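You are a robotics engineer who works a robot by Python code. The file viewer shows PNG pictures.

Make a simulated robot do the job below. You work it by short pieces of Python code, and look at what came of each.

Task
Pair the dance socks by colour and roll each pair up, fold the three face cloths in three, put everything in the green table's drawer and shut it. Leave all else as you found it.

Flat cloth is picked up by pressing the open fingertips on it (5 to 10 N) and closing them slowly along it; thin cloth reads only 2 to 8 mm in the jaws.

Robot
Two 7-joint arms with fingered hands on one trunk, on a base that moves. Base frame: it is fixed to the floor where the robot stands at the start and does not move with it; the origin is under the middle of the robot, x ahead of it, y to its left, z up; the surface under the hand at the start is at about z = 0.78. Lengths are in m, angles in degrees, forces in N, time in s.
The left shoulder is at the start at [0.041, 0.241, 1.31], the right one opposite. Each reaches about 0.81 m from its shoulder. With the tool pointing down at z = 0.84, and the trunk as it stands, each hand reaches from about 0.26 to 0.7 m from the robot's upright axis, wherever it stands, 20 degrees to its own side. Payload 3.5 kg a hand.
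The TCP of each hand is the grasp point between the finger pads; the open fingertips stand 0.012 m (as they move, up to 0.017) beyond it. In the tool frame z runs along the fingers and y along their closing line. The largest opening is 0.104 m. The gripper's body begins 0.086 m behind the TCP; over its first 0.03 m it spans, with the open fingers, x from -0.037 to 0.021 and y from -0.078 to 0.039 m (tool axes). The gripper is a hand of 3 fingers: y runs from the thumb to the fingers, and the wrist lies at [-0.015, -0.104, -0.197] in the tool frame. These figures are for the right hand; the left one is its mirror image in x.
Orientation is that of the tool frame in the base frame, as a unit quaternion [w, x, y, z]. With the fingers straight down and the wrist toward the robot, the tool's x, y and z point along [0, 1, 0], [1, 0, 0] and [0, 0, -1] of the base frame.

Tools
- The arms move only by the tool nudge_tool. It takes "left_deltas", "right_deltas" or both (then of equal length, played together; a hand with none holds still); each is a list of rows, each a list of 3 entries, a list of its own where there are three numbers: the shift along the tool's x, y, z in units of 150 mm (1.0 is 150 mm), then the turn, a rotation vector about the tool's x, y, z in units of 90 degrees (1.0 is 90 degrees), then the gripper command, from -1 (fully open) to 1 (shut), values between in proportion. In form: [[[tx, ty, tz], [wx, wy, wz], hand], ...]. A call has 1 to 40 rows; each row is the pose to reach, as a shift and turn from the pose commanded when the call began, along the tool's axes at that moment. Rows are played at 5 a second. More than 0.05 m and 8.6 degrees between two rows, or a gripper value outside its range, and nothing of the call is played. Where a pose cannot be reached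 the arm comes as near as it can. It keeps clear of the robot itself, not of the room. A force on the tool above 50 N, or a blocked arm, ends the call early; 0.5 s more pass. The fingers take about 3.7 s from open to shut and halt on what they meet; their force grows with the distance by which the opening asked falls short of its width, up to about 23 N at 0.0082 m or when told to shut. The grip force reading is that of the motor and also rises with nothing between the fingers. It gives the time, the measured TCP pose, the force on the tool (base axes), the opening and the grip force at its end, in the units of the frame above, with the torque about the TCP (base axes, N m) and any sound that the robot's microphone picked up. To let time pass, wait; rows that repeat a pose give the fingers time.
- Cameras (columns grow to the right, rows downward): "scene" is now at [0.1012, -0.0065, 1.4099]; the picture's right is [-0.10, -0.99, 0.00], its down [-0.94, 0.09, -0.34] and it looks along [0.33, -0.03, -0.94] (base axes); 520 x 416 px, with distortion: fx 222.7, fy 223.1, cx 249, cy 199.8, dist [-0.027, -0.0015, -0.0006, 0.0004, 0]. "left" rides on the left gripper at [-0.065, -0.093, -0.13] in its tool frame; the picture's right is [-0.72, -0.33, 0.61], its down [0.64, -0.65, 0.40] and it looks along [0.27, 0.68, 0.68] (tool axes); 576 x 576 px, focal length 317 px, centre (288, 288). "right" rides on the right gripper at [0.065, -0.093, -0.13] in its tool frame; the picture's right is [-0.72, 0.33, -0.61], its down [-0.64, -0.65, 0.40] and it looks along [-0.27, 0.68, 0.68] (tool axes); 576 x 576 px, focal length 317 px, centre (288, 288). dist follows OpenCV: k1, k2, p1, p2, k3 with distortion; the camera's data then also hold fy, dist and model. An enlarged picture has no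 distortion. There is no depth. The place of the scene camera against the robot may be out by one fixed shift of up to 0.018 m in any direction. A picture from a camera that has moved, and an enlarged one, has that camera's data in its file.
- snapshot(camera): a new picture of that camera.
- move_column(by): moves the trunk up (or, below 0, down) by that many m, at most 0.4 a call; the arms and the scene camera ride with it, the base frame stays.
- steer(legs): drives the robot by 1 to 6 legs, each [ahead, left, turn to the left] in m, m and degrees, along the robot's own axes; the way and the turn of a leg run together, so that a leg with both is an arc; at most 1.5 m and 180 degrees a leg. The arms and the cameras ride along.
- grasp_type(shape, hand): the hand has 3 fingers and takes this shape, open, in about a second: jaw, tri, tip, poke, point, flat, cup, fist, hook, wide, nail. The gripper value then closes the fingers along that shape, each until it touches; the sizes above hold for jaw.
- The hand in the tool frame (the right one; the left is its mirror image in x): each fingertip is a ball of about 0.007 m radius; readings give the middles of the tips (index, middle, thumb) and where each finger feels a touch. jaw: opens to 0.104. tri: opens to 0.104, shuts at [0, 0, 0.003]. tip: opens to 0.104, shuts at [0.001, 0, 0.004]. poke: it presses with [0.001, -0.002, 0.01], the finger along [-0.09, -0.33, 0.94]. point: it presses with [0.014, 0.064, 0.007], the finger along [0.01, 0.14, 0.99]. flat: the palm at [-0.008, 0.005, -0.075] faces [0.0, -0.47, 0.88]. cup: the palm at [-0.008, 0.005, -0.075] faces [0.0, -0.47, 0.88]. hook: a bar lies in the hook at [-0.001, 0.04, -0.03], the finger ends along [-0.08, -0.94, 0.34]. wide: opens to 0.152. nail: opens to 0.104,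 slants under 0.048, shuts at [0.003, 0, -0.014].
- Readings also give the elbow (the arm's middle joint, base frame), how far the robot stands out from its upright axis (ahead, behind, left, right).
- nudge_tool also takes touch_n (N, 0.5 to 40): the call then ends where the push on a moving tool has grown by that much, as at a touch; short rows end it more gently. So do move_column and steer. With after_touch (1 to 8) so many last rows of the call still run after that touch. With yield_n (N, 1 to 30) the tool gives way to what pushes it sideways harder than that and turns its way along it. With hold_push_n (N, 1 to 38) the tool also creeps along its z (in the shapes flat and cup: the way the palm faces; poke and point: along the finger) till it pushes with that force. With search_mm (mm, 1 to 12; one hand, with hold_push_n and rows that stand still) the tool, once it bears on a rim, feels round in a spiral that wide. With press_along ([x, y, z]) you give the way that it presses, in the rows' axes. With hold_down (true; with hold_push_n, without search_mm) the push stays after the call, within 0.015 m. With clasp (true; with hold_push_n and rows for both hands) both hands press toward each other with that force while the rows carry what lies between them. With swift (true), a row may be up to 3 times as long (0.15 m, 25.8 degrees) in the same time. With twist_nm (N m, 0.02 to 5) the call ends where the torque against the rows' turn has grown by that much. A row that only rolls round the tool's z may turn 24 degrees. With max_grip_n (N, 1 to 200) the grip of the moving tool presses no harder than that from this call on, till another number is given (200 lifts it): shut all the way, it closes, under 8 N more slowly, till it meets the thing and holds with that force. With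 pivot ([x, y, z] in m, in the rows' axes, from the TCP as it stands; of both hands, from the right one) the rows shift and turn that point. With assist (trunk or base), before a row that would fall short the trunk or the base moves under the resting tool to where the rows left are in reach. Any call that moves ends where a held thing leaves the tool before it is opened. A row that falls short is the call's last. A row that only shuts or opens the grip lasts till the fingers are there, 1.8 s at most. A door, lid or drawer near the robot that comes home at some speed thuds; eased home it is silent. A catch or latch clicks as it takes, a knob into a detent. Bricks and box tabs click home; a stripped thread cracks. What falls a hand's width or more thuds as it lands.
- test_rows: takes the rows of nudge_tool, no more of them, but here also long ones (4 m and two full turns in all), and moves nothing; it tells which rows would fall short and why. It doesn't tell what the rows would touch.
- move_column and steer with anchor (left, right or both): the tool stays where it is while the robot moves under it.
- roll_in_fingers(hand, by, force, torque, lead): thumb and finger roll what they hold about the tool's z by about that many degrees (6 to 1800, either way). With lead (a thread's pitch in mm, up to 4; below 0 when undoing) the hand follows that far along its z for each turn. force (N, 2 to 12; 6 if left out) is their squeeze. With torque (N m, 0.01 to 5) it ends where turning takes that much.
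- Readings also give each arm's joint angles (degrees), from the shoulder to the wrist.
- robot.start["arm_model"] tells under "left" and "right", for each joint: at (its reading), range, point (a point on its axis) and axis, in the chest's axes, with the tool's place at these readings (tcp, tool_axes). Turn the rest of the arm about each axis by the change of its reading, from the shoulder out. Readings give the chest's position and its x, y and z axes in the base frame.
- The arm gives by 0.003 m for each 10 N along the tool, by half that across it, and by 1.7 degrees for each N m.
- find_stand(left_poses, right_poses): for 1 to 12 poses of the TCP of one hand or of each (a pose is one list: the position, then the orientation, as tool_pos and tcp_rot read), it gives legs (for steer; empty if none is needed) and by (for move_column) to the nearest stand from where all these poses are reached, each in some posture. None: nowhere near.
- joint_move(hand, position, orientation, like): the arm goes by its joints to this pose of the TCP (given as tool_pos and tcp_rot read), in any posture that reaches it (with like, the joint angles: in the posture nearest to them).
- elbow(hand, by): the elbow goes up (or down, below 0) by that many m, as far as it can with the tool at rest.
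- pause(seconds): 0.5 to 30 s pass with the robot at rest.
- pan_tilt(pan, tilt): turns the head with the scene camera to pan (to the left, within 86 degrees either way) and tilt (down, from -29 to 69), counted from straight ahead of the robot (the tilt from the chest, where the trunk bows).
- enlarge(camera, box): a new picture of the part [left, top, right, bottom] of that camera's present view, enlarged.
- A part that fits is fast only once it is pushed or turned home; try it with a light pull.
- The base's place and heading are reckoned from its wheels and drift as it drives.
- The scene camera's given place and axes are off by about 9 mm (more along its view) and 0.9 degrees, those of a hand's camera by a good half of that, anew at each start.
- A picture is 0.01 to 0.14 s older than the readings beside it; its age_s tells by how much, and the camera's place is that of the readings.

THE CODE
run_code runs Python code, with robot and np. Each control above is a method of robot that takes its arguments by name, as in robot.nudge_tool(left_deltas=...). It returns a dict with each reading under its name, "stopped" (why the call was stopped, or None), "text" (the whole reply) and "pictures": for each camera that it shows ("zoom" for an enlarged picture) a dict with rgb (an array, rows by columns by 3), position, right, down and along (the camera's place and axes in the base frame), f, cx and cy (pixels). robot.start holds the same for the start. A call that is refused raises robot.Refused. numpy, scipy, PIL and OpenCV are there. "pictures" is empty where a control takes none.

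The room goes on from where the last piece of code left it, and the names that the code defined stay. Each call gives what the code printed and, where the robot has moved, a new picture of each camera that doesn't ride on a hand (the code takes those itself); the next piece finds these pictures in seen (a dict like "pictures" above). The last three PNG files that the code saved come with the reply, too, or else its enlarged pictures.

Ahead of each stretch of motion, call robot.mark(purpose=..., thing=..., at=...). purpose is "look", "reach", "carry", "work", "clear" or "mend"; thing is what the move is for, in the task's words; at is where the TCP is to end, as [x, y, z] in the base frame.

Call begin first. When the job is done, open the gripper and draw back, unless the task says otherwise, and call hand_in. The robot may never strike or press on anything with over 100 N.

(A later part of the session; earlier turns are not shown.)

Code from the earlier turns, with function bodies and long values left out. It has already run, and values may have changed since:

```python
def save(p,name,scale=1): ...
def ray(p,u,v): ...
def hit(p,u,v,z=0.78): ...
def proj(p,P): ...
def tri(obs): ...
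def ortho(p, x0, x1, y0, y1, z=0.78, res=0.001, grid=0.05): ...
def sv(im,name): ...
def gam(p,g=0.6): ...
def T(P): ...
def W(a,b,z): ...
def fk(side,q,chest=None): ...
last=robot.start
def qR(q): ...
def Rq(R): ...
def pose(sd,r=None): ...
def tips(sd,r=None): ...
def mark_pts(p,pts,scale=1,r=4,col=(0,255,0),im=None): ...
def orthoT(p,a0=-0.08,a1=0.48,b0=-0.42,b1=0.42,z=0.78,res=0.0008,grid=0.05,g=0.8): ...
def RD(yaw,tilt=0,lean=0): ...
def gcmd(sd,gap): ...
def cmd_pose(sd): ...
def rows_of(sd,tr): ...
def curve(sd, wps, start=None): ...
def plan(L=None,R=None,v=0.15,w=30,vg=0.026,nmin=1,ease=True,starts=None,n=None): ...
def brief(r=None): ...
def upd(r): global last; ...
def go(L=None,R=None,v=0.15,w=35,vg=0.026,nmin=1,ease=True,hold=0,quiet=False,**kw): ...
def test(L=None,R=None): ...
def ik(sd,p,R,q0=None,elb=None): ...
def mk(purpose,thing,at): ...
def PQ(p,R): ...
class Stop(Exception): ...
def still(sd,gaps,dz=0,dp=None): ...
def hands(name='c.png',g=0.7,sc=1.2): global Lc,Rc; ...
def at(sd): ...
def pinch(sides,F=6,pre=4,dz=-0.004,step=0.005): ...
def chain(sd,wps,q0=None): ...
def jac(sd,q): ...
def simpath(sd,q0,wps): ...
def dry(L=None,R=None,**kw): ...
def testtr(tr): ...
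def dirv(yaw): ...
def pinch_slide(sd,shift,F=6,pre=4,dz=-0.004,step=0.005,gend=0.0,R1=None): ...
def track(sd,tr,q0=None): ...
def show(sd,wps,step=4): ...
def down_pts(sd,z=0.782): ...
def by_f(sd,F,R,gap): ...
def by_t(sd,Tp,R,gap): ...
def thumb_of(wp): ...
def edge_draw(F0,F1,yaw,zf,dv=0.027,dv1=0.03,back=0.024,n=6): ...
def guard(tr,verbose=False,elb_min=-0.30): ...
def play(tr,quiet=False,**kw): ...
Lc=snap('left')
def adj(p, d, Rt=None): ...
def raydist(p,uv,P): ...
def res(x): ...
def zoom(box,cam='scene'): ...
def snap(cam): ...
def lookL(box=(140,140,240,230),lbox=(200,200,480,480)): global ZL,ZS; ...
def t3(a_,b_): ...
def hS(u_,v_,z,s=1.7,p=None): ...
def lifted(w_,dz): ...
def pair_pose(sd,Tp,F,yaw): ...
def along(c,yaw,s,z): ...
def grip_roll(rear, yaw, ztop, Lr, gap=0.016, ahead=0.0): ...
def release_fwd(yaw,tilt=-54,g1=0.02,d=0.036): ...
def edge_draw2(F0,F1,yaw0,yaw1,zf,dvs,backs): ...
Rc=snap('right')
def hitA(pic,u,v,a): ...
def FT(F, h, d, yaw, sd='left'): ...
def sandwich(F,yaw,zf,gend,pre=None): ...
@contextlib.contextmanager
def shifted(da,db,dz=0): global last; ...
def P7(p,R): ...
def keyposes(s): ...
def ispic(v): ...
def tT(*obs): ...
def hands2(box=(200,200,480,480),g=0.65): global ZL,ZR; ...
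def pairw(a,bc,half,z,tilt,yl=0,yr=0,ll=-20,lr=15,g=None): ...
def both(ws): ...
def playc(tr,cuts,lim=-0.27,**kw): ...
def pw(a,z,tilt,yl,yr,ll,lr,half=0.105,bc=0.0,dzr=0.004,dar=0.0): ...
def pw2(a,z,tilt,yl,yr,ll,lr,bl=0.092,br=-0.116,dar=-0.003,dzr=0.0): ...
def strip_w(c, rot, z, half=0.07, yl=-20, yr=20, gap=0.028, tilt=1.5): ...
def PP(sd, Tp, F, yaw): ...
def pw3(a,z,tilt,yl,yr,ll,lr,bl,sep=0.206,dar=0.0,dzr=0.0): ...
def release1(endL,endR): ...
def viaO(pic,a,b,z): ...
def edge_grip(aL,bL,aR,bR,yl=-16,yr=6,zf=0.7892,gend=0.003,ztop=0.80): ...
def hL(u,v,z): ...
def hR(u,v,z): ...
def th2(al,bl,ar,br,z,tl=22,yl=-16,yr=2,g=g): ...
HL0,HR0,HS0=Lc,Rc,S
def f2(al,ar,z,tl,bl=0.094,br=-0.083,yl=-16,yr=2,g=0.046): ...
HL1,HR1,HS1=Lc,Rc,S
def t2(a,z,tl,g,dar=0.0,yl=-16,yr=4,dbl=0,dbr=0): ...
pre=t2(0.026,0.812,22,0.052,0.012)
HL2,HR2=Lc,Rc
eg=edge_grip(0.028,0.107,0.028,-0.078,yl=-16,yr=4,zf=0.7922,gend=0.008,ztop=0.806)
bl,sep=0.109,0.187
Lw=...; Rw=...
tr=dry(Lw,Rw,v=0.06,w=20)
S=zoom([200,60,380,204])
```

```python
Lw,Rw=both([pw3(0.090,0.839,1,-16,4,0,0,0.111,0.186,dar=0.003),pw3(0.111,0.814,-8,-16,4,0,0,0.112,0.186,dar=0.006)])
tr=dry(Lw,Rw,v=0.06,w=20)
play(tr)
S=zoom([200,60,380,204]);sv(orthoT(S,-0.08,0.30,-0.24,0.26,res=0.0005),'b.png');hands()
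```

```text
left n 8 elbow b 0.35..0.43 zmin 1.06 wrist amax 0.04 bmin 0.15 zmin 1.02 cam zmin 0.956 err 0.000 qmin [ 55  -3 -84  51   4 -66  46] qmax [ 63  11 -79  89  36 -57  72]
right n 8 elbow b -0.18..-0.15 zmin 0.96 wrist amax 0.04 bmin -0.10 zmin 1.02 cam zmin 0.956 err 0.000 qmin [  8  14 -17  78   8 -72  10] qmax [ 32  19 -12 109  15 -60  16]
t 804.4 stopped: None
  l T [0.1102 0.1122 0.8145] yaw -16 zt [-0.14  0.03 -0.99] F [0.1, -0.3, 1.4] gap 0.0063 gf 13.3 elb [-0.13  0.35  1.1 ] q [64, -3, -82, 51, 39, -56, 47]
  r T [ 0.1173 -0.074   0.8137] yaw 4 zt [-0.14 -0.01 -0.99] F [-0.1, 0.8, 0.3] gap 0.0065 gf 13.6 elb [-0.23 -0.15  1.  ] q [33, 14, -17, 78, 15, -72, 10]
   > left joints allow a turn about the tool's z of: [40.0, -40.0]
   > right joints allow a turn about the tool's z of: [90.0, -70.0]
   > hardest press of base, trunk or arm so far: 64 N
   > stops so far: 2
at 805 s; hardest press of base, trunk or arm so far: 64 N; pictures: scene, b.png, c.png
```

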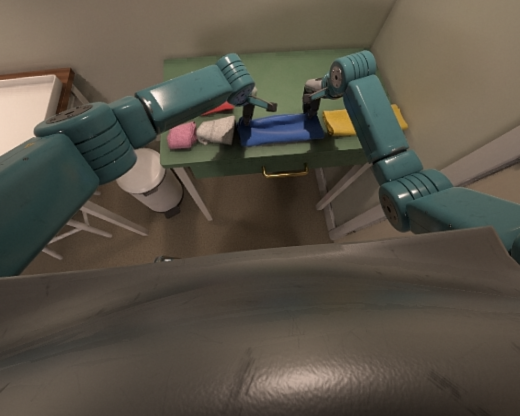

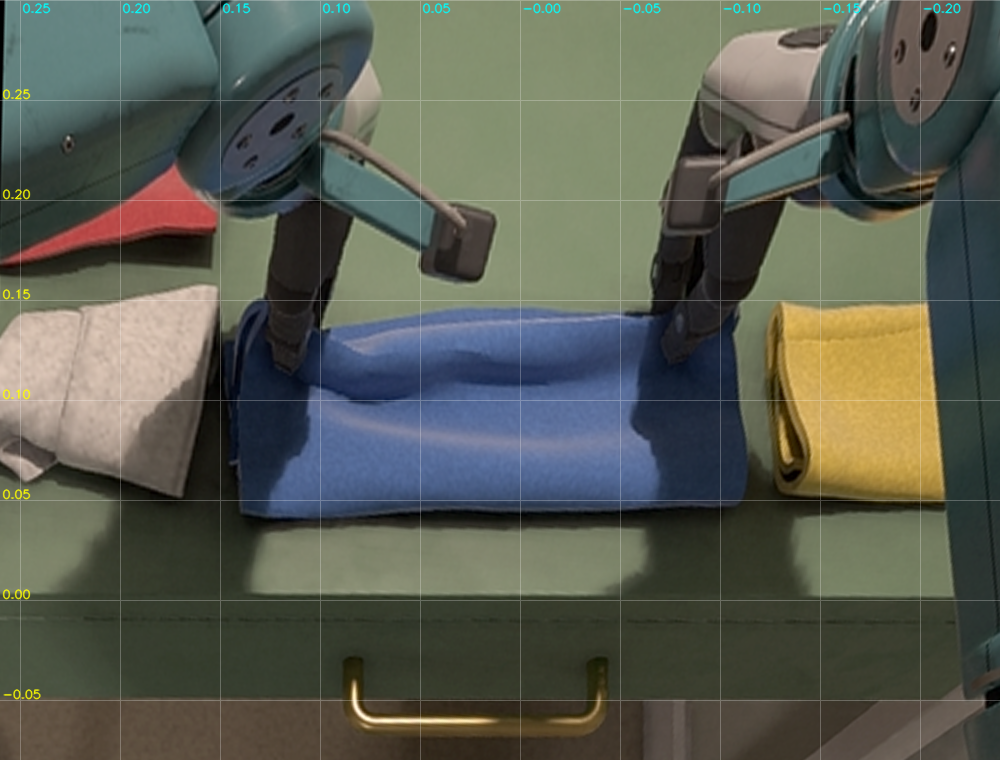

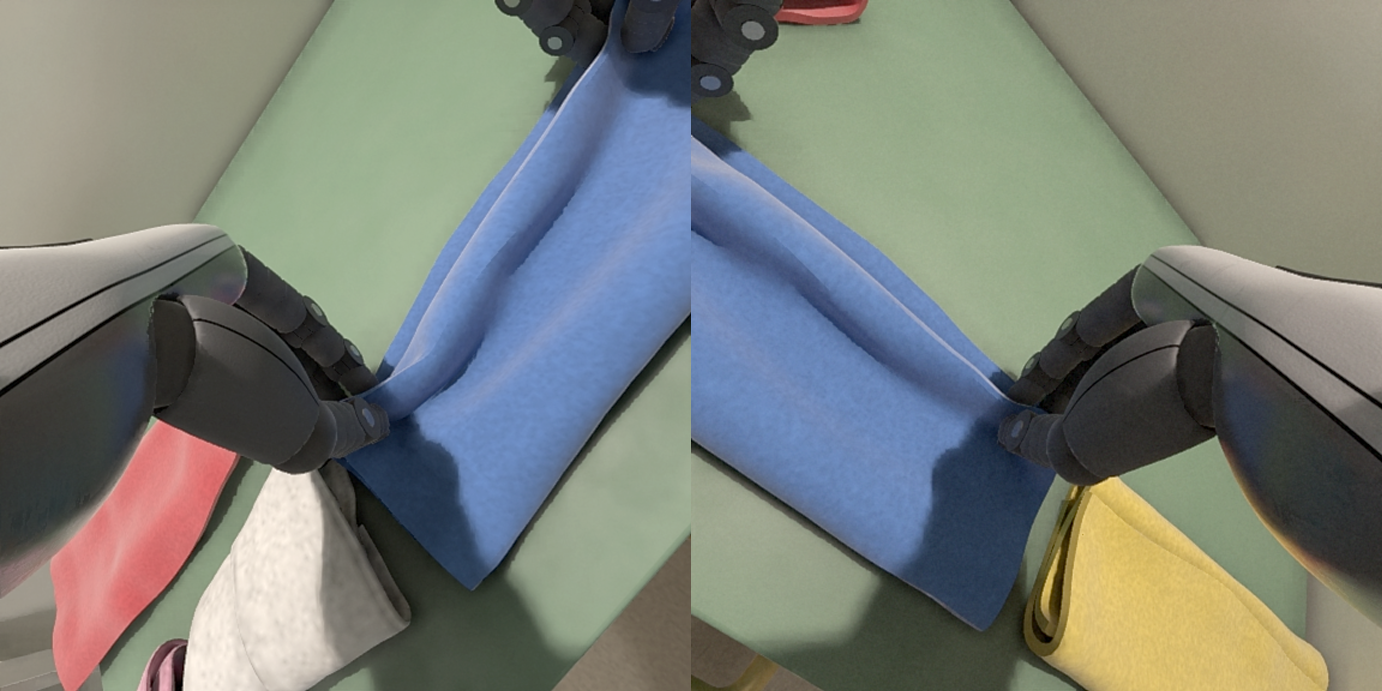

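```python
tl_,tr_=T(tips('left')[2]),T(tips('right')[2]);print(tl_,tr_)
Lw,Rw=both([t2(0.104,0.808,0,0.022,0.005),t2(0.110,0.802,12,0.040,0.005)])
tr=dry(Lw,Rw,v=0.05,w=20)
for sd in tr: tr[sd]+=[tr[sd][-1]]
mk('clear','blue face cloth',Rw[-1][0])
play(tr)
S=zoom([200,60,380,204]);sv(orthoT(S,-0.08,0.30,-0.24,0.26,res=0.0005),'b.png');hands()
```

```text
[0.10214093 0.11388838 0.81397142] [ 0.10952537 -0.07446651  0.81390696]
left n 9 elbow b 0.36..0.38 zmin 1.07 wrist amax 0.04 bmin 0.15 zmin 0.98 cam zmin 0.918 err 0.000 qmin [ 59  -2 -85  52   9 -56  48] qmax [ 64   2 -82  60  38 -46  69]
right n 9 elbow b -0.15..-0.15 zmin 0.98 wrist amax 0.04 bmin -0.10 zmin 0.98 cam zmin 0.918 err 0.000 qmin [ 23  14 -17  78   9 -71  10] qmax [ 32  15 -15  83  15 -48  12]
t 807.2 stopped: None
  l T [0.1361 0.107  0.81  ] yaw -16 zt [ 0.2  -0.05 -0.98] F [-0.1, 0.7, 0.3] gap 0.037 gf 0.1 elb [-0.15  0.38  1.07] q [59, 2, -86, 60, 9, -46, 70]
  r T [ 0.1414 -0.0733  0.8104] yaw 4 zt [ 0.21  0.01 -0.98] F [0.5, 1.5, 0.0] gap 0.0386 gf 0.1 elb [-0.27 -0.15  0.98] q [23, 14, -15, 83, 9, -48, 12]
   > left joints allow a turn about the tool's z of: [30.0, -50.0]
   > right joints allow a turn about the tool's z of: [50.0, -90.0]
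   > hardest press of base, trunk or arm so far: 64 N
   > stops so far: 2
at 807 s; hardest press of base, trunk or arm so far: 64 N; pictures: scene, b.png, c.png
```

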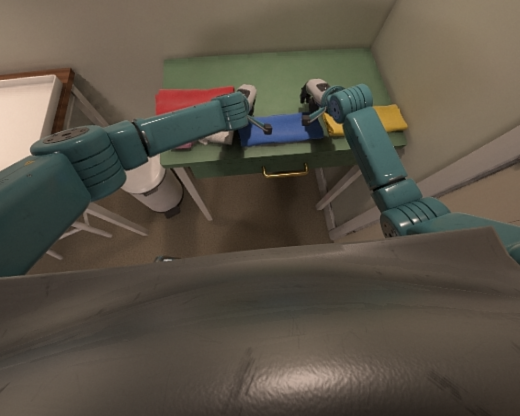

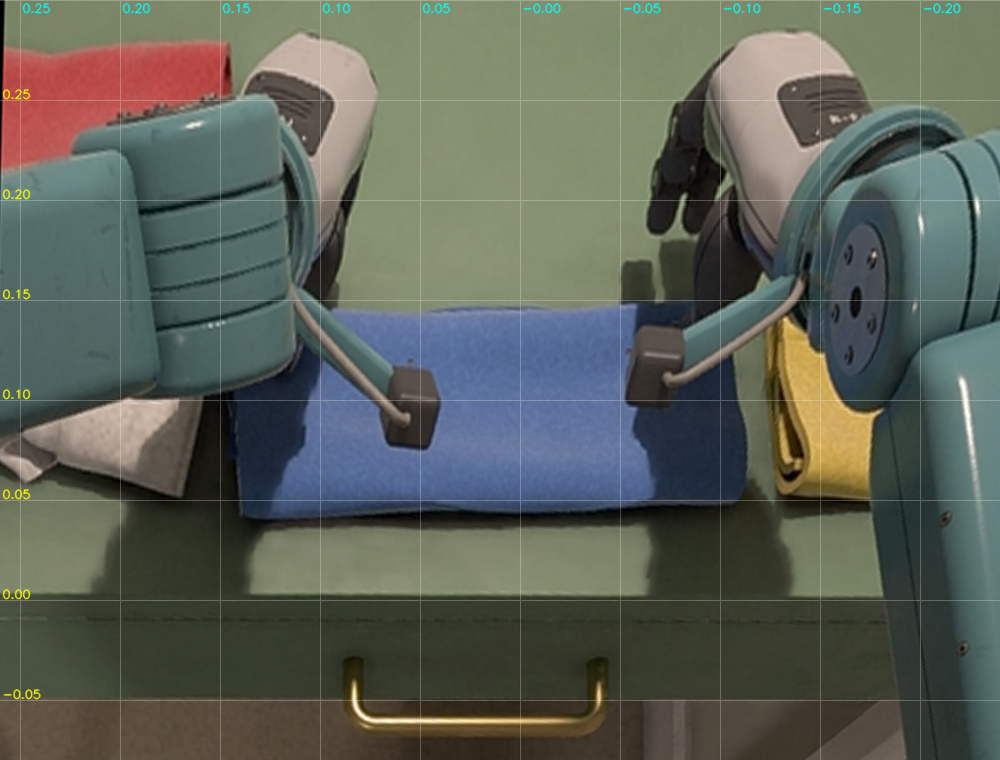

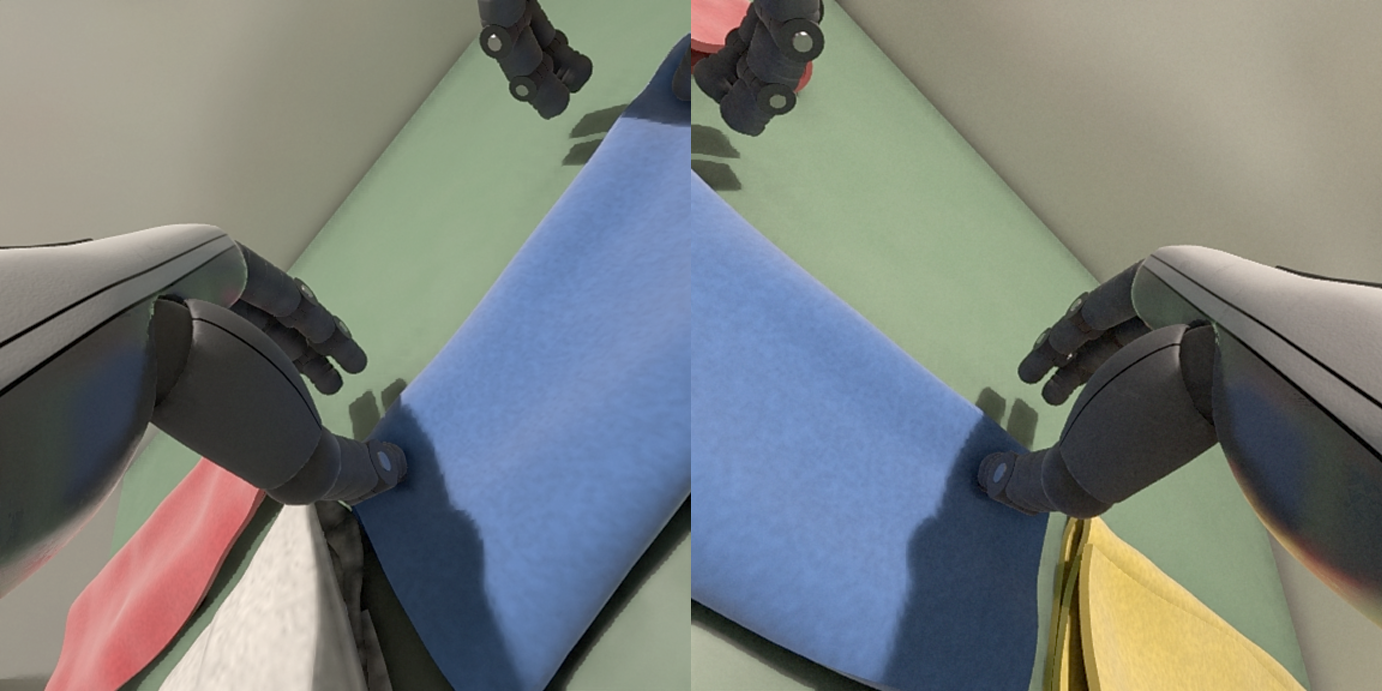

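```python
def pL(p,u,v): return (p,u/1.2,v/1.2)
def pR(p,u,v): return (p,(u-691)/1.2,v/1.2)
print('left post root');tT(pL(HL0,570,499),pL(HL1,540,441),pL(HL2,507,421))
print('left corner');tT(pL(HL0,637,545),pL(HL1,589,467),pL(HL2,549,444),viaO(HS1,-0.061,0.081,0.78))
print('right post root');tT(pR(HR0,861,552),pR(HR1,899,504),pR(HR2,926,480))
print('right corner');tT(pR(HR0,811,622),pR(HR1,860,549),pR(HR2,898,524),viaO(HS1,-0.062,-0.035,0.78))
print('front top edge', hitA(HR2,(1060-691)/1.2,467/1.2,0.01),hitA(HR2,(700-691)/1.2,193/1.2,0.01))
print([l for l in last['text'].split('\n') if l.startswith(('robot x','chest','stands','trunk','head'))])
print(T(np.array(last['chest position'])), [k for k in last.keys()])
Z=zoom([235,150,335,200]);save(gam(Z,0.6),'a.png',1.8)
Sx=snap('scene');save(gam(Sx,0.7),'b.png',2.2)
```

```text
left post root
[0.0025 0.0684 0.7102] [0.0001 0.0002 0.0001]
left corner
[-0.0297  0.0681  0.7132] [0.0018 0.0022 0.0006 0.0045]
right post root
[ 0.0063 -0.0687  0.7084] [0.0004 0.0008 0.0004]
right corner
[-0.0263 -0.0634  0.7073] [0.0016 0.0002 0.0025 0.0044]
front top edge [ 0.01       -0.11319378  0.76264695] [0.01       0.08900422 0.75121583]
['trunk travel left (down, up): [-0.345, 0.409]', 'robot x, y, heading: [-0.1284, 0.1698, -10.1]', 'stands out: [0.64, 0.24, 0.3, 0.37]', 'chest position: [-0.0955, 0.1641, 1.2507]', 'chest axes: [[0.9804, -0.1727, -0.0943], [0.1735, 0.9848, 0.0], [0.0929, -0.0163, 0.9955]]', 'head pan, tilt: [-5.8, 70.4]']
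[-0.41137678  0.15482471  1.2507    ] ['stopped', 'text', 't', 'left_tool_pos', 'left_tcp_rot', 'left_contact_force', 'left_ft_torque', 'left_finger_gap', 'left_grasp_force', 'left_shape', 'left_fingertips', 'left_joint angles', 'left_elbow', 'right_tool_pos', 'right_tcp_rot', 'right_contact_force', 'right_ft_torque', 'right_finger_gap', 'right_grasp_force', 'right_shape', 'right_fingertips', 'right_joint angles', 'right_elbow', 'trunk travel left (down, up)', 'robot x, y, heading', 'stands out', 'chest position', 'chest axes', 'head pan, tilt', 'pictures', 'arm_model', "left joints allow a turn about the tool's z of", "right joints allow a turn about the tool's z of", 'the right forearm leant on something, up to 67 N', 'hardest press of base, trunk or arm so far', 'stops so far', 'stopped in row 6 (right hand)', 'left_mean force', 'right_mean force', 'stopped in row 4 (left hand)', 'right_touch', 'stopped in row 5 (left hand)', 'left_touch', 'stopped in row 6 (left hand)', 'stopped in row 4 (right hand)', 'stopped in row 3 (left hand)', 'stopped in row 7 (left hand)', 'stopped in row 7 (right hand)', 'the right forearm leant on something, up to 50 N', 'stopped in row 5 (right hand)']
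at 807 s; hardest press of base, trunk or arm so far: 64 N; pictures: a.png, b.png
```

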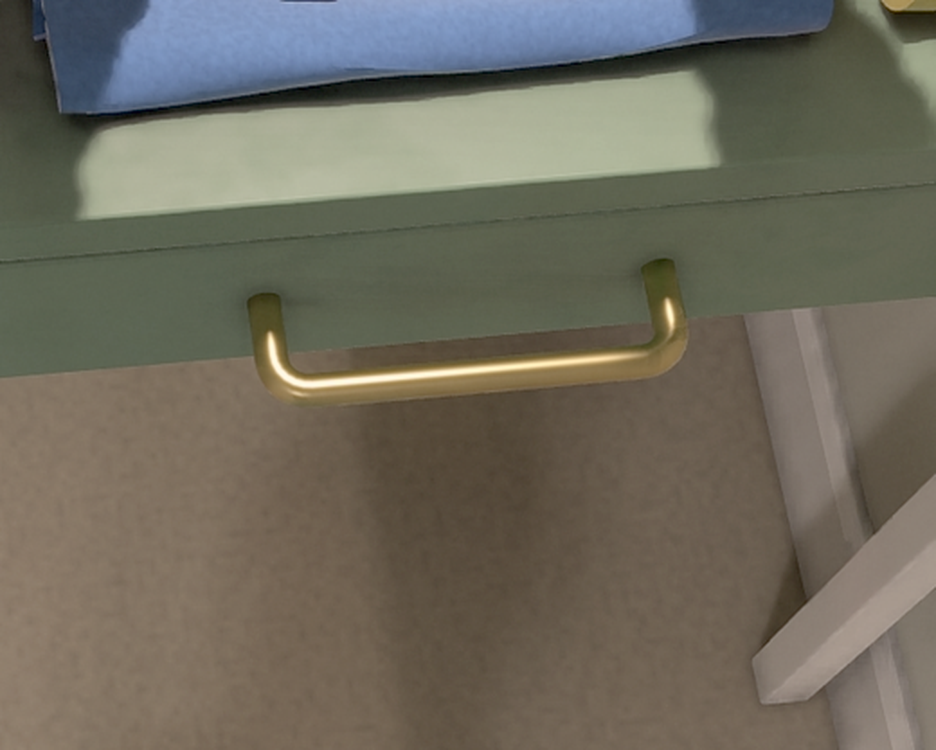

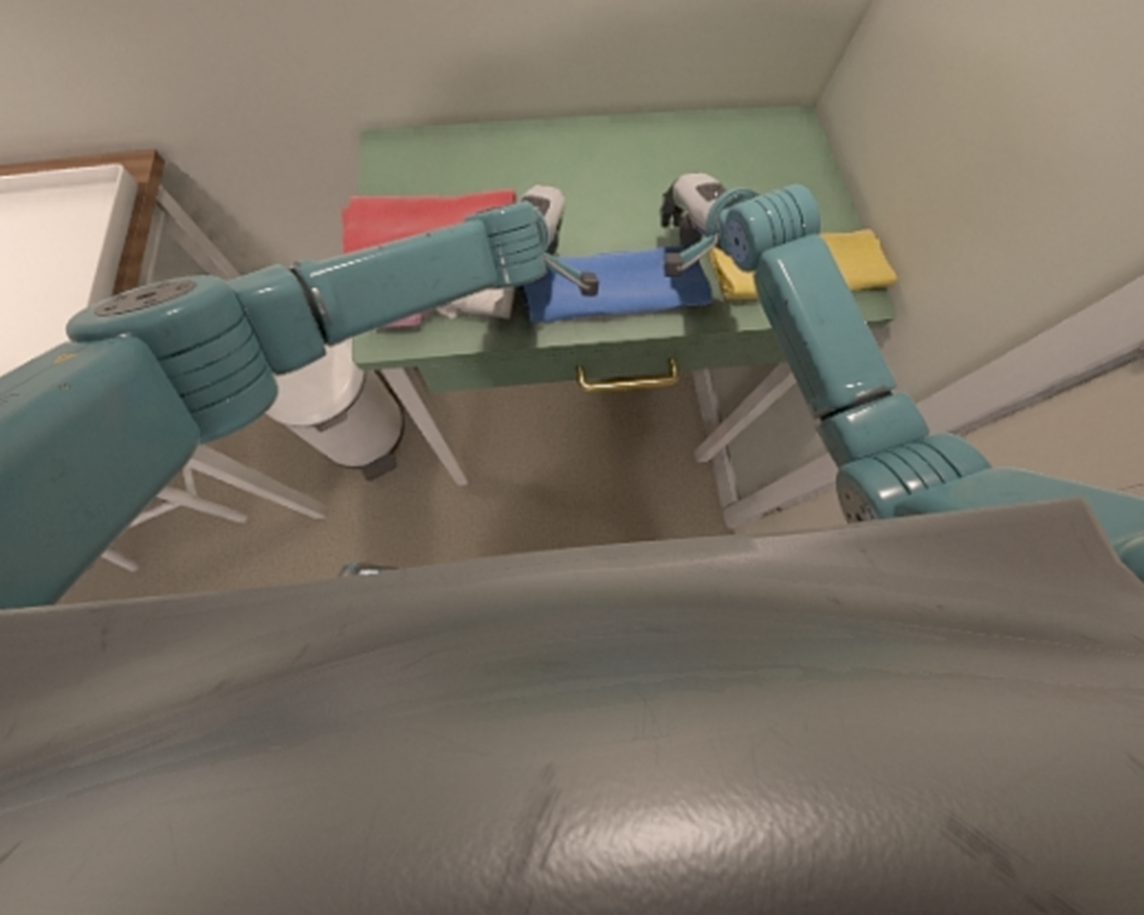

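```python
print([np.round(T(p),3) for p in fk('left',np.array(last['left_joint angles'],float))[2]])
print(robot.start['text'][:3000])
```

```text
[array([-0.392,  0.328,  1.249]), array([-0.393,  0.395,  1.249]), array([-0.32 ,  0.399,  1.195]), array([-0.148,  0.379,  1.072]), array([-0.087,  0.319,  1.032]), array([0.002, 0.16 , 0.981]), array([0.042, 0.149, 0.945])]
t: 0.0
left_tool_pos: [0.5355, 0.0558, 0.9956]
left_tcp_rot: [-0.001, 0.706, 0.708, -0.001]
left_contact_force: [0.0, 0.0, 0.0]
left_ft_torque: [0.0, 0.0, 0.0]
left_finger_gap: 0.1035
left_grasp_force: 0.1
left_shape: jaw
left_fingertips: [[-0.0067, 0.0588, 0.0025], [0.0106, 0.059, 0.0036], [0.0001, -0.0585, 0.0021]]
left_joint angles: [49.8, 13.0, -53.2, 93.0, 15.3, -88.4, 52.4]
left_elbow: [0.27, 0.286, 1.116]
right_tool_pos: [0.4731, -0.3296, 0.8365]
right_tcp_rot: [0.0, 0.707, 0.707, 0.0]
right_contact_force: [0.0, 0.0, 0.0]
right_ft_torque: [0.0, 0.0, 0.0]
right_finger_gap: 0.1035
right_grasp_force: 0.1
right_shape: jaw
right_fingertips: [[0.0062, 0.0578, 0.003], [-0.0109, 0.0598, 0.004], [-0.0002, -0.0598, 0.0017]]
right_joint angles: [7.2, 19.0, 0.3, 93.1, 18.5, -60.0, 0.8]
right_elbow: [0.089, -0.339, 1.027]
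trunk travel left (down, up): [-0.405, 0.349]
robot x, y, heading: [0.0018, -0.0021, -0.1]
stands out: [0.61, 0.24, 0.36, 0.4]
chest position: [0.0212, -0.0, 1.311]
chest axes: [[0.9983, 0.0, -0.0589], [0.0, 1.0, 0.0], [0.0589, 0.0, 0.9983]]
head pan, tilt: [-5.8, 70.4]
at 807 s; hardest press of base, trunk or arm so far: 64 N; pictures: none, as the robot has not moved
```

```python
def probe(z,b=0.155,yaw=-75,tilt=0,As=np.arange(-0.14,-0.42,-0.01)):
    t=[(W(0.05,0.13,0.88),RD(-25,12),0.01),(W(-0.12,b,0.86),RD(yaw,tilt),0.01)]+[(W(a,b,z),RD(yaw,tilt),0.01) for a in As]
    r=robot.test_rows(left_deltas=rows_of('left',t));print(z,r['text'][:900]);print('---')
probe(0.72)
probe(0.66)
probe(0.80)
print([ (i+3,round(a,2)) for i,a in enumerate(np.arange(-0.14,-0.42,-0.01))])
```

```text
0.72 left hand would fall short: row 21, 22, 23, 24, 25, 26, 27, 28, 29, 30 (row 21: the arm would meet the robot's body; short by 0.011 m and 0.0 degrees; no clear posture reaches the last pose from here; it does with the base -0.1 m ahead and 0.0 to the left; with assist the robot looks for a place from which the rows are in reach)
left fingertips at the last pose, as now bent (base frame): [[-0.098, 0.136, 0.715], [-0.081, 0.138, 0.716], [-0.096, 0.19, 0.717]]
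---
0.66 left hand would fall short: row 19, 20, 21, 22, 23, 24, 25, 26, 27, 28, 29, 30 (row 19: the arm would meet the robot's body; short by 0.009 m and 0.0 degrees; no clear posture reaches the last pose from here; it does with the base 0.2 m ahead and 0.0 to the left; with assist the robot looks for a place from which the rows are in reach)
left fingertips at the last pose, as now bent (base frame): [[-0.098, 0.136, 0.655], [-0.081, 0.138, 0.656], [-0.096, 0.19, 0.657]]
---
0.8 left hand would fall short: row 17, 18, 19, 20, 21, 22, 23, 24, 25, 26, 27, 28, 29, 30 (row 17: the arm would meet the robot's body; short by 0.011 m and 0.0 degrees; no clear posture reaches the last pose from here; it does with the base -0.071 m ahead and -0.071 to the left; with assist the robot looks for a place from which the rows are in reach)
left fingertips at the last pose, as now bent (base frame): [[-0.098, 0.136, 0.795], [-0.081, 0.138, 0.796], [-0.096, 0.191, 0.797]]
---
[(3, np.float64(-0.14)), (4, np.float64(-0.15)), (5, np.float64(-0.16)), (6, np.float64(-0.17)), (7, np.float64(-0.18)), (8, np.float64(-0.19)), (9, np.float64(-0.2)), (10, np.float64(-0.21)), (11, np.float64(-0.22)), (12, np.float64(-0.23)), (13, np.float64(-0.24)), (14, np.float64(-0.25)), (15, np.float64(-0.26)), (16, np.float64(-0.27)), (17, np.float64(-0.28)), (18, np.float64(-0.29)), (19, np.float64(-0.3)), (20, np.float64(-0.31)), (21, np.float64(-0.32)), (22, np.float64(-0.33)), (23, np.float64(-0.34)), (24, np.float64(-0.35)), (25, np.float64(-0.36)), (26, np.float64(-0.37)), (27, np.float64(-0.38)), (28, np.float64(-0.39)), (29, np.float64(-0.4)), (30, np.float64(-0.41))]
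at 807 s; hardest press of base, trunk or arm so far: 64 N; pictures: scene
```

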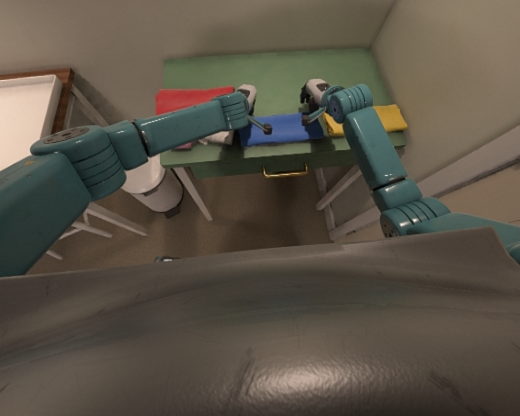

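```python
p,R=pose('right')
for o in [((491,42),(1078,303)),((521,90),(1045,337)),((548,108),(1032,370))]:
    P,e=tri([pL(Lc,*o[0]),pR(Rc,*o[1])]);print((R.T@(P-p)).round(4),np.round(e,4))
print(last['right_fingertips'])
Z=zoom((340,0,540,200),'left');save(gam(Z,0.5),'a.png',1.3)
def show(sd,p,R,q0=None,elb=None):
    q,e,ea_,el,wr=ik(sd,p,R,q0,elb);print(sd[0],T(p).round(3),'q',q.round().astype(int).tolist(),'err %.3f %.1f'%(e,ea_),'elb',el.round(2),'wr',wr.round(2));return q
for da in (0,-0.04):
  with shifted(da,0):
    print('da',da)
    for a in (-0.031,-0.15,-0.28):
        for tl in (20,30):
            show('right',W(a,0.0,0.705),RD(0,tl),q0=[0,10,-5,80,0,-30,10])
```

```text
[ 0.0212  0.0341 -0.0395] [0.0011 0.0011]
[ 0.0179  0.0299 -0.0146] [0. 0.]
[0.009  0.0258 0.0034] [0.0004 0.0004]
[[0.0063, 0.027, 0.004], [-0.0111, 0.027, 0.0043], [-0.0006, -0.0269, 0.0031]]
da 0
r [-0.031 -0.     0.705] q [-13, -11, -2, 92, -17, -17, 7] err 0.000 0.0 elb [-0.46 -0.03  0.96] wr [-0.2  -0.02  0.85]
r [-0.031 -0.     0.705] q [-14, -12, 1, 86, -11, 1, -2] err 0.000 0.0 elb [-0.46 -0.02  0.96] wr [-0.22 -0.02  0.82]
r [-0.15   0.     0.705] q [-34, -12, -3, 103, -14, -7, 1] err 0.000 0.0 elb [-0.55 -0.02  1.  ] wr [-0.32 -0.02  0.85]
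r [-0.15   0.     0.705] q [-34, -12, -2, 95, -8, 11, -4] err 0.000 0.0 elb [-0.55 -0.02  1.  ] wr [-0.34 -0.02  0.82]
r [-0.28  -0.     0.705] q [-35, 28, -46, 104, -87, -49, 106] err 0.000 0.0 elb [-0.55 -0.21  1.03] wr [-0.45 -0.02  0.85]
r [-0.28  -0.     0.705] q [-26, 31, -61, 94, -96, -65, 120] err 0.000 0.0 elb [-0.52 -0.22  1.01] wr [-0.47 -0.02  0.82]
da -0.04
r [-0.031 -0.     0.705] q [-6, -10, -2, 86, -17, -19, 8] err 0.000 0.0 elb [-0.46 -0.03  0.95] wr [-0.2  -0.02  0.85]
r [-0.031 -0.     0.705] q [-7, -13, 2, 81, -12, -1, -1] err 0.000 0.0 elb [-0.47 -0.02  0.96] wr [-0.22 -0.02  0.82]
r [-0.15   0.     0.705] q [-27, -12, -2, 100, -15, -11, 3] err 0.000 0.0 elb [-0.56 -0.02  0.98] wr [-0.32 -0.02  0.85]
r [-0.15   0.     0.705] q [-28, -12, -1, 93, -9, 7, -3] err 0.000 0.0 elb [-0.57 -0.02  0.99] wr [-0.34 -0.02  0.82]
r [-0.28  -0.     0.705] q [-35, 22, -37, 105, -83, -40, 98] err 0.000 0.0 elb [-0.6  -0.19  1.02] wr [-0.45 -0.02  0.85]
r [-0.28  -0.     0.705] q [-46, -10, -3, 96, -5, 22, -6] err 0.000 0.0 elb [-0.64 -0.03  1.04] wr [-0.47 -0.02  0.82]
at 807 s; hardest press of base, trunk or arm so far: 64 N; pictures: a.png
```

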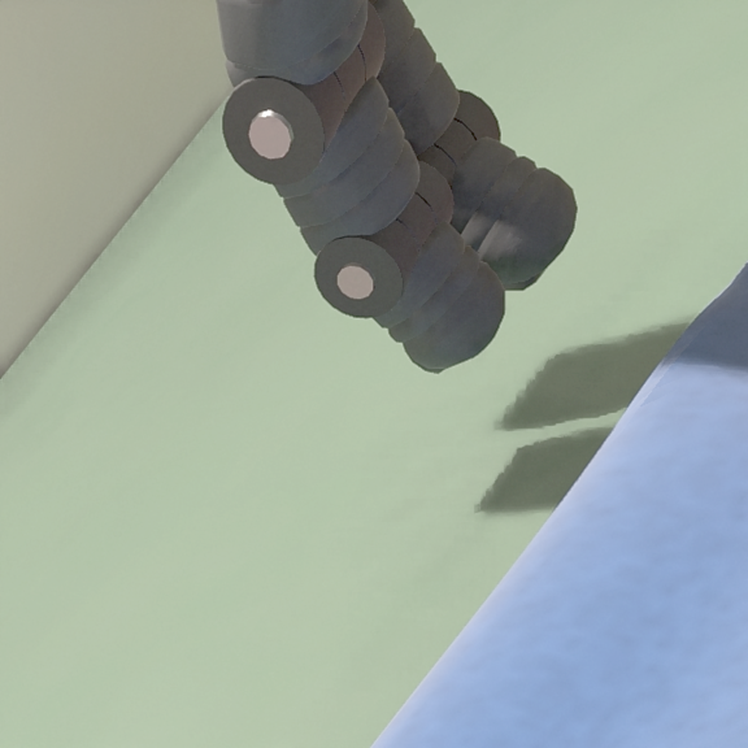

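```python
Rw=[(W(0.132,-0.072,0.835),RD(4,13),0.038),(W(0.03,-0.035,0.842),RD(2,15),0.032),(W(-0.032,-0.008,0.815),RD(0,15),0.028),(W(-0.038,-0.005,0.755),RD(0,15),0.026)]
Lw=[(W(0.128,0.108,0.835),RD(-16,13),0.038),(W(0.09,0.135,0.862),RD(-16,14),0.044),(W(0.07,0.145,0.866),RD(-16,14),0.046),(W(0.062,0.148,0.866),RD(-16,14),0.046)]
tr=dry(Lw,Rw,v=[0.07,0.14,0.12,0.09],w=25);testtr(tr)
mk('reach',"green table's drawer",W(-0.0335,-0.005,0.701))
playc(tr,[8],lim=-0.28,max_grip_n=200)
hands();S=zoom([200,60,380,230]);save(gam(S,0.7),'b.png',1.6)
```

```text
left n 14 elbow b 0.38..0.47 zmin 1.07 wrist amax 0.00 bmin 0.16 zmin 0.99 cam zmin 0.924 err 0.000 qmin [ 58   3 -86  62   5 -65  70] qmax [ 60  19 -85  97   9 -48  75]
right n 14 elbow b -0.16..-0.10 zmin 0.95 wrist amax -0.00 bmin -0.10 zmin 0.92 cam zmin 0.857 err 0.000 qmin [-12   5 -17  85 -22 -57  12] qmax [ 23  15 -14 119   9 -40  28]
every row is in reach
elbow -0.147 [-4, 13, -19, 118, -11, -57, 26]
elbow -0.14 [-10, 12, -23, 107, -25, -43, 40]
t 811.0 stopped: None
  l T [0.0622 0.1484 0.866 ] yaw -16 zt [ 0.24 -0.07 -0.97] F [0.7, 0.7, 0.2] gap 0.0435 gf 0.1 elb [-0.16  0.47  1.07] q [58, 19, -86, 97, 4, -65, 75]
  r T [-0.0382 -0.0051  0.7547] yaw -0 zt [ 0.26 -0.   -0.97] F [0.5, 0.5, -0.1] gap 0.0265 gf 0.1 elb [-0.44 -0.14  0.96] q [-10, 12, -23, 107, -25, -43, 40]
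   > left joints allow a turn about the tool's z of: [70.0, -120.0]
   > right joints allow a turn about the tool's z of: [10.0, -240.0]
   > hardest press of base, trunk or arm so far: 64 N
   > stops so far: 2
at 811 s; hardest press of base, trunk or arm so far: 64 N; pictures: scene, c.png, b.png
```

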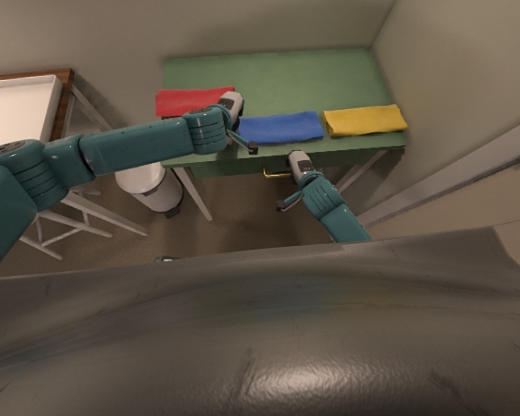

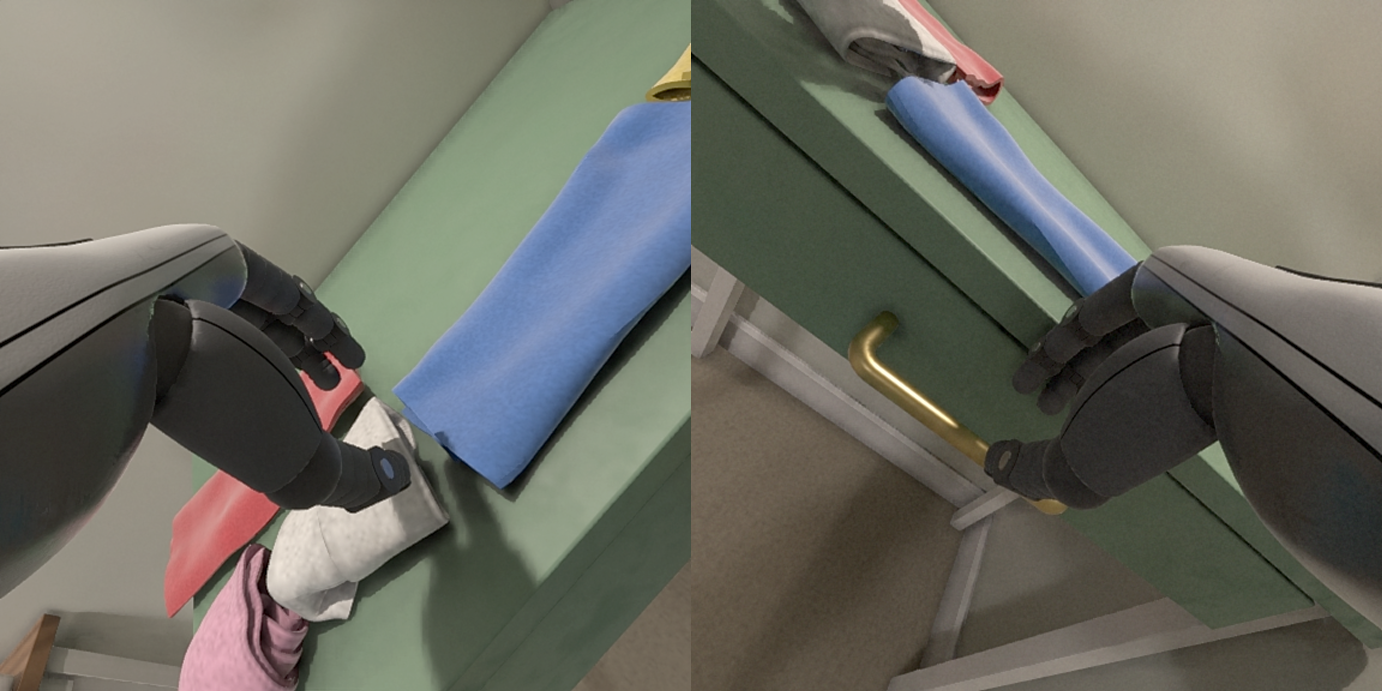

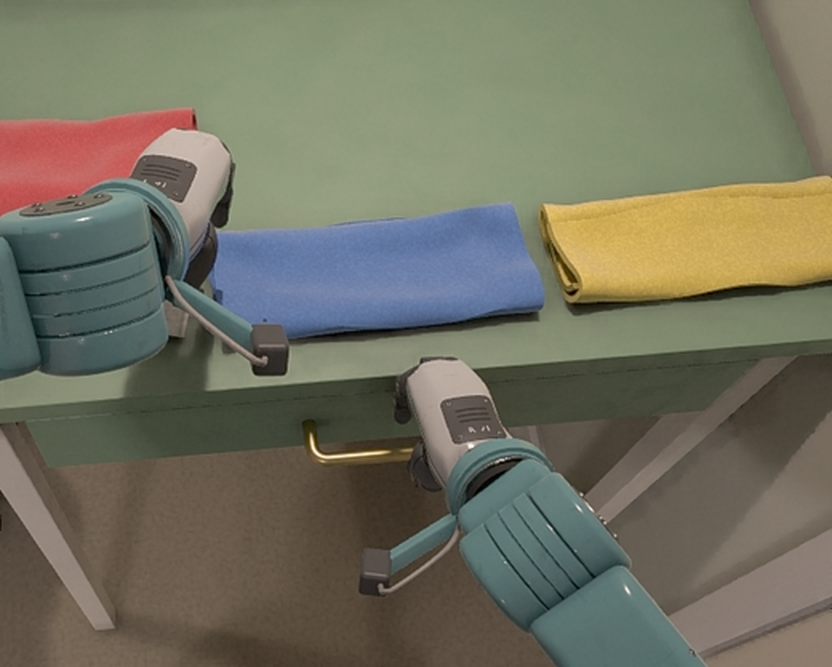

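```python
for u,v in [(893,383),(930,415),(965,443),(890,322)]: print(hR(u,v,0.709))
for u,v in [(760,418),(810,457),(860,499)]: print('HR2',T(hit(HR2,(u-691)/1.2,(v+14)/1.2,0.709)).round(4))
Z=zoom((110,230,290,410),'right');save(gam(Z,0.6),'a.png',1.3)
sv(np.hstack([orthoT(Rc,-0.08,0.03,-0.09,0.10,z=0.709,res=0.0003,grid=0.01),orthoT(HR2,-0.08,0.03,-0.09,0.10,z=0.709,res=0.0003,grid=0.01)]),'b.png')
```

```text
[-0.028  0.049  0.709]
[-0.03   0.025  0.709]
[-0.031  0.002  0.709]
[0.005 0.07  0.709]
HR2 [-0.029   0.0029  0.709 ]
HR2 [-0.0302 -0.0218  0.709 ]
HR2 [-0.0326 -0.0485  0.709 ]
at 811 s; hardest press of base, trunk or arm so far: 64 N; pictures: a.png, b.png
```

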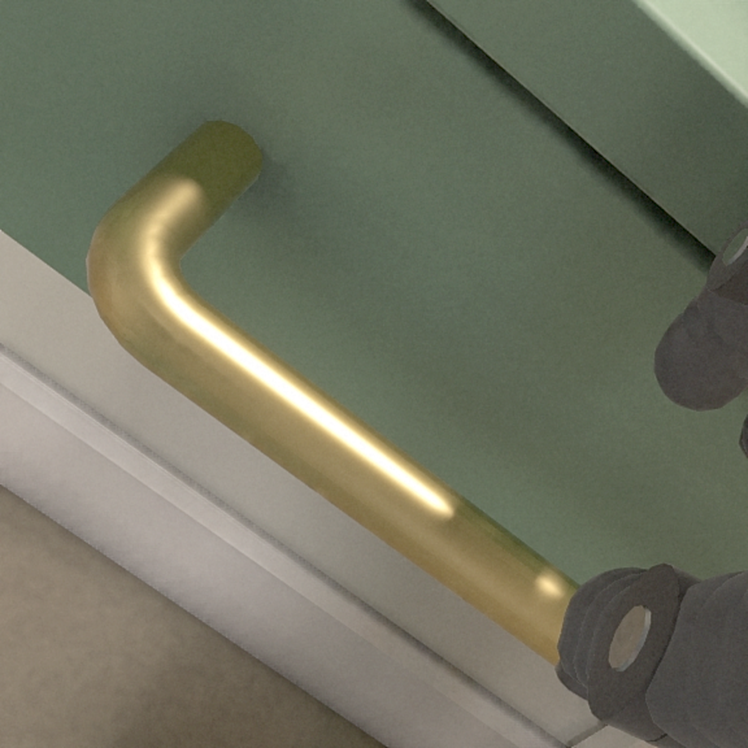

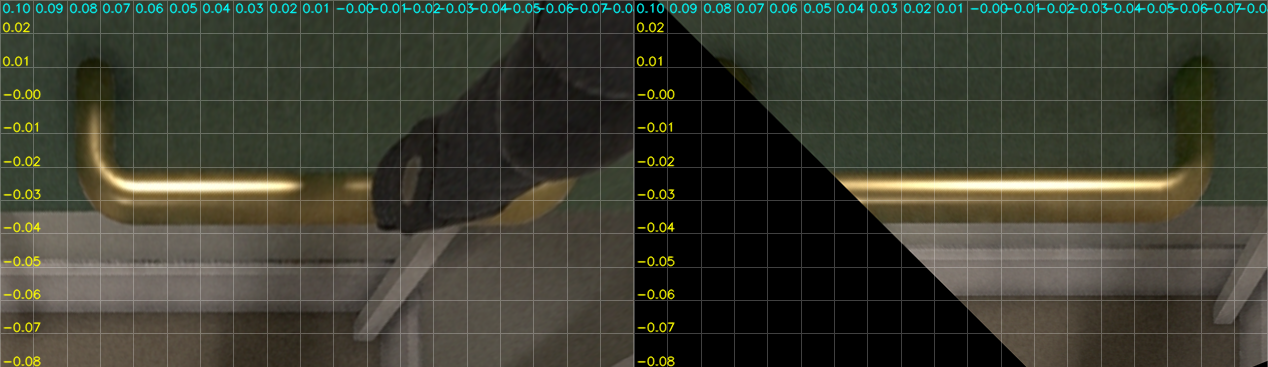

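```python
Rw=[(W(-0.0325,-0.002,0.722),RD(0,15),0.025),(W(-0.031,0.0,0.7035),RD(0,15),0.024)]
tr=dry(None,Rw,v=[0.07,0.04])
r=play(tr,quiet=True,touch_n=8);print(r['stopped'])
if not r['stopped']:
    tr=plan(R=[(W(-0.0275,0.0,0.703),RD(0,15),0.0)]);tr['right']+=[tr['right'][-1]]*2
    play(tr)
Rw=[(W(-0.0275-0.19,0.0,0.703),RD(0,15),None)]
tr=dry(None,Rw,v=0.08);testtr(tr)
Z=zoom((96,200,376,480),'right');save(gam(Z,0.6),'a.png',1.2)
```

```text
right n 6 elbow b -0.14..-0.12 zmin 0.95 wrist amax -0.18 bmin -0.02 zmin 0.87 cam zmin 0.805 err 0.000 qmin [ -9   8 -23  93 -31 -42  40] qmax [ -7  12 -22 105 -26 -34  44]
stopped in row 2 (right hand): the force on the tool changed by as much as was asked; the commanded pose now lies on the row's line, as far along as the tool got
right n 13 elbow b -0.14..-0.09 zmin 0.96 wrist amax -0.20 bmin -0.02 zmin 0.87 cam zmin 0.805 err 0.000 qmin [-41   2 -24 104 -61 -41  43] qmax [-10  12 -15 109 -28 -18  60]
every row is in reach
at 812 s; hardest press of base, trunk or arm so far: 64 N; pictures: scene, a.png
```

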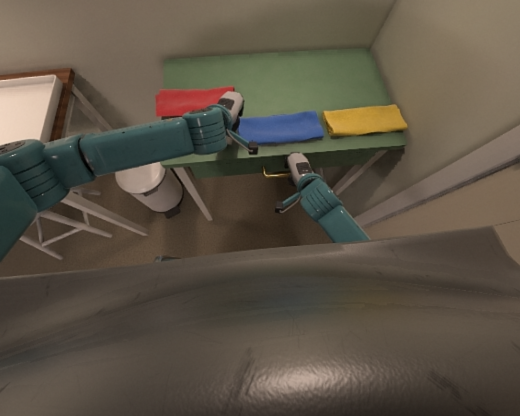

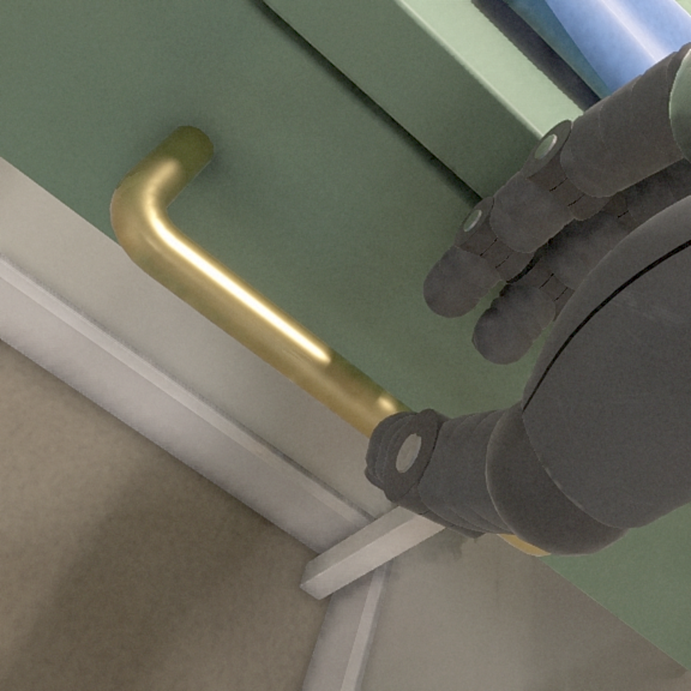

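```python
brief();print(last['right_ft_torque'],last['right_fingertips']);print(r['text'])
S=zoom([255,130,335,194]);save(gam(S,0.6),'b.png',1.6)
Z=zoom((400,330,576,576),'left');hands()
```

```text
t 812.4 stopped: stopped in row 2 (right hand): the force on the tool changed by as much as was asked; the commanded pose now lies on the row's line, as far along as the tool got
  l T [0.0617 0.1481 0.8663] yaw -16 zt [ 0.24 -0.07 -0.97] F [0.1, 0.6, 0.0] gap 0.0435 gf 0.2 elb [-0.16  0.47  1.07] q [58, 19, -86, 97, 4, -65, 75]
  r T [-0.0375 -0.0039  0.7435] yaw -0 zt [ 0.26  0.   -0.96] F [-4.5, 1.5, -0.1] gap 0.026 gf 0.0 elb [-0.44 -0.14  0.96] q [-9, 12, -24, 104, -27, -41, 43]
   > right_touch: [-, [-0.0104, 0.0517, -0.024], -]
   > right joints allow a turn about the tool's z of: [20.0, -80.0]
   > hardest press of base, trunk or arm so far: 64 N
   > stops so far: 2
   > stopped in row 2 (right hand): the force on the tool changed by as much as was asked; the commanded pose now lies on the row's line, as far along as the tool got
[-0.1, -0.27, -0.15] [[0.0054, 0.0193, 0.0041], [-0.0116, 0.0194, 0.0035], [-0.0004, -0.0207, 0.0029]]
t: 812.4
left_tool_pos: [0.3688, 0.0729, 0.8663]
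left_tcp_rot: [0.108, 0.843, 0.523, 0.064]
left_contact_force: [0.1, 0.6, 0.0]
left_ft_torque: [-0.13, 0.01, -0.06]
left_finger_gap: 0.0435
left_grasp_force: 0.2
left_shape: jaw
left_fingertips: [[-0.006, 0.0298, 0.0055], [0.0113, 0.0302, 0.0039], [-0.0003, -0.0294, 0.003]]
left_joint angles: [57.5, 19.4, -86.2, 97.0, 4.4, -64.9, 75.1]
left_elbow: [0.208, 0.429, 1.07]
right_tool_pos: [0.244, -0.0589, 0.7435]
right_tcp_rot: [0.102, 0.762, 0.634, 0.086]
right_contact_force: [-4.5, 1.5, -0.1]
right_ft_torque: [-0.1, -0.27, -0.15]
right_finger_gap: 0.026
right_grasp_force: 0.0
right_shape: jaw
right_fingertips: [[0.0054, 0.0193, 0.0041], [-0.0116, 0.0194, 0.0035], [-0.0004, -0.0207, 0.0029]]
right_touch: [-, [-0.0104, 0.0517, -0.024], -]
right_joint angles: [-8.9, 12.4, -24.1, 103.9, -27.4, -41.2, 42.6]
right_elbow: [-0.174, -0.12, 0.955]
right joints allow a turn about the tool's z of: [20.0, -80.0]
trunk travel left (down, up): [-0.345, 0.409]
robot x, y, heading: [-0.1284, 0.1698, -10.1]
stands out: [0.56, 0.24, 0.37, 0.36]
chest position: [-0.0961, 0.1642, 1.251]
chest axes: [[0.9805, -0.1727, -0.0936], [0.1735, 0.9848, 0.0], [0.0922, -0.0163, 0.9956]]
head pan, tilt: [-5.8, 70.4]
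hardest press of base, trunk or arm so far: 64 N
stops so far: 2
stopped in row 2 (right hand): the force on the tool changed by as much as was asked; the commanded pose now lies on the row's line, as far along as the tool got
at 812 s; hardest press of base, trunk or arm so far: 64 N; pictures: b.png, c.png
```

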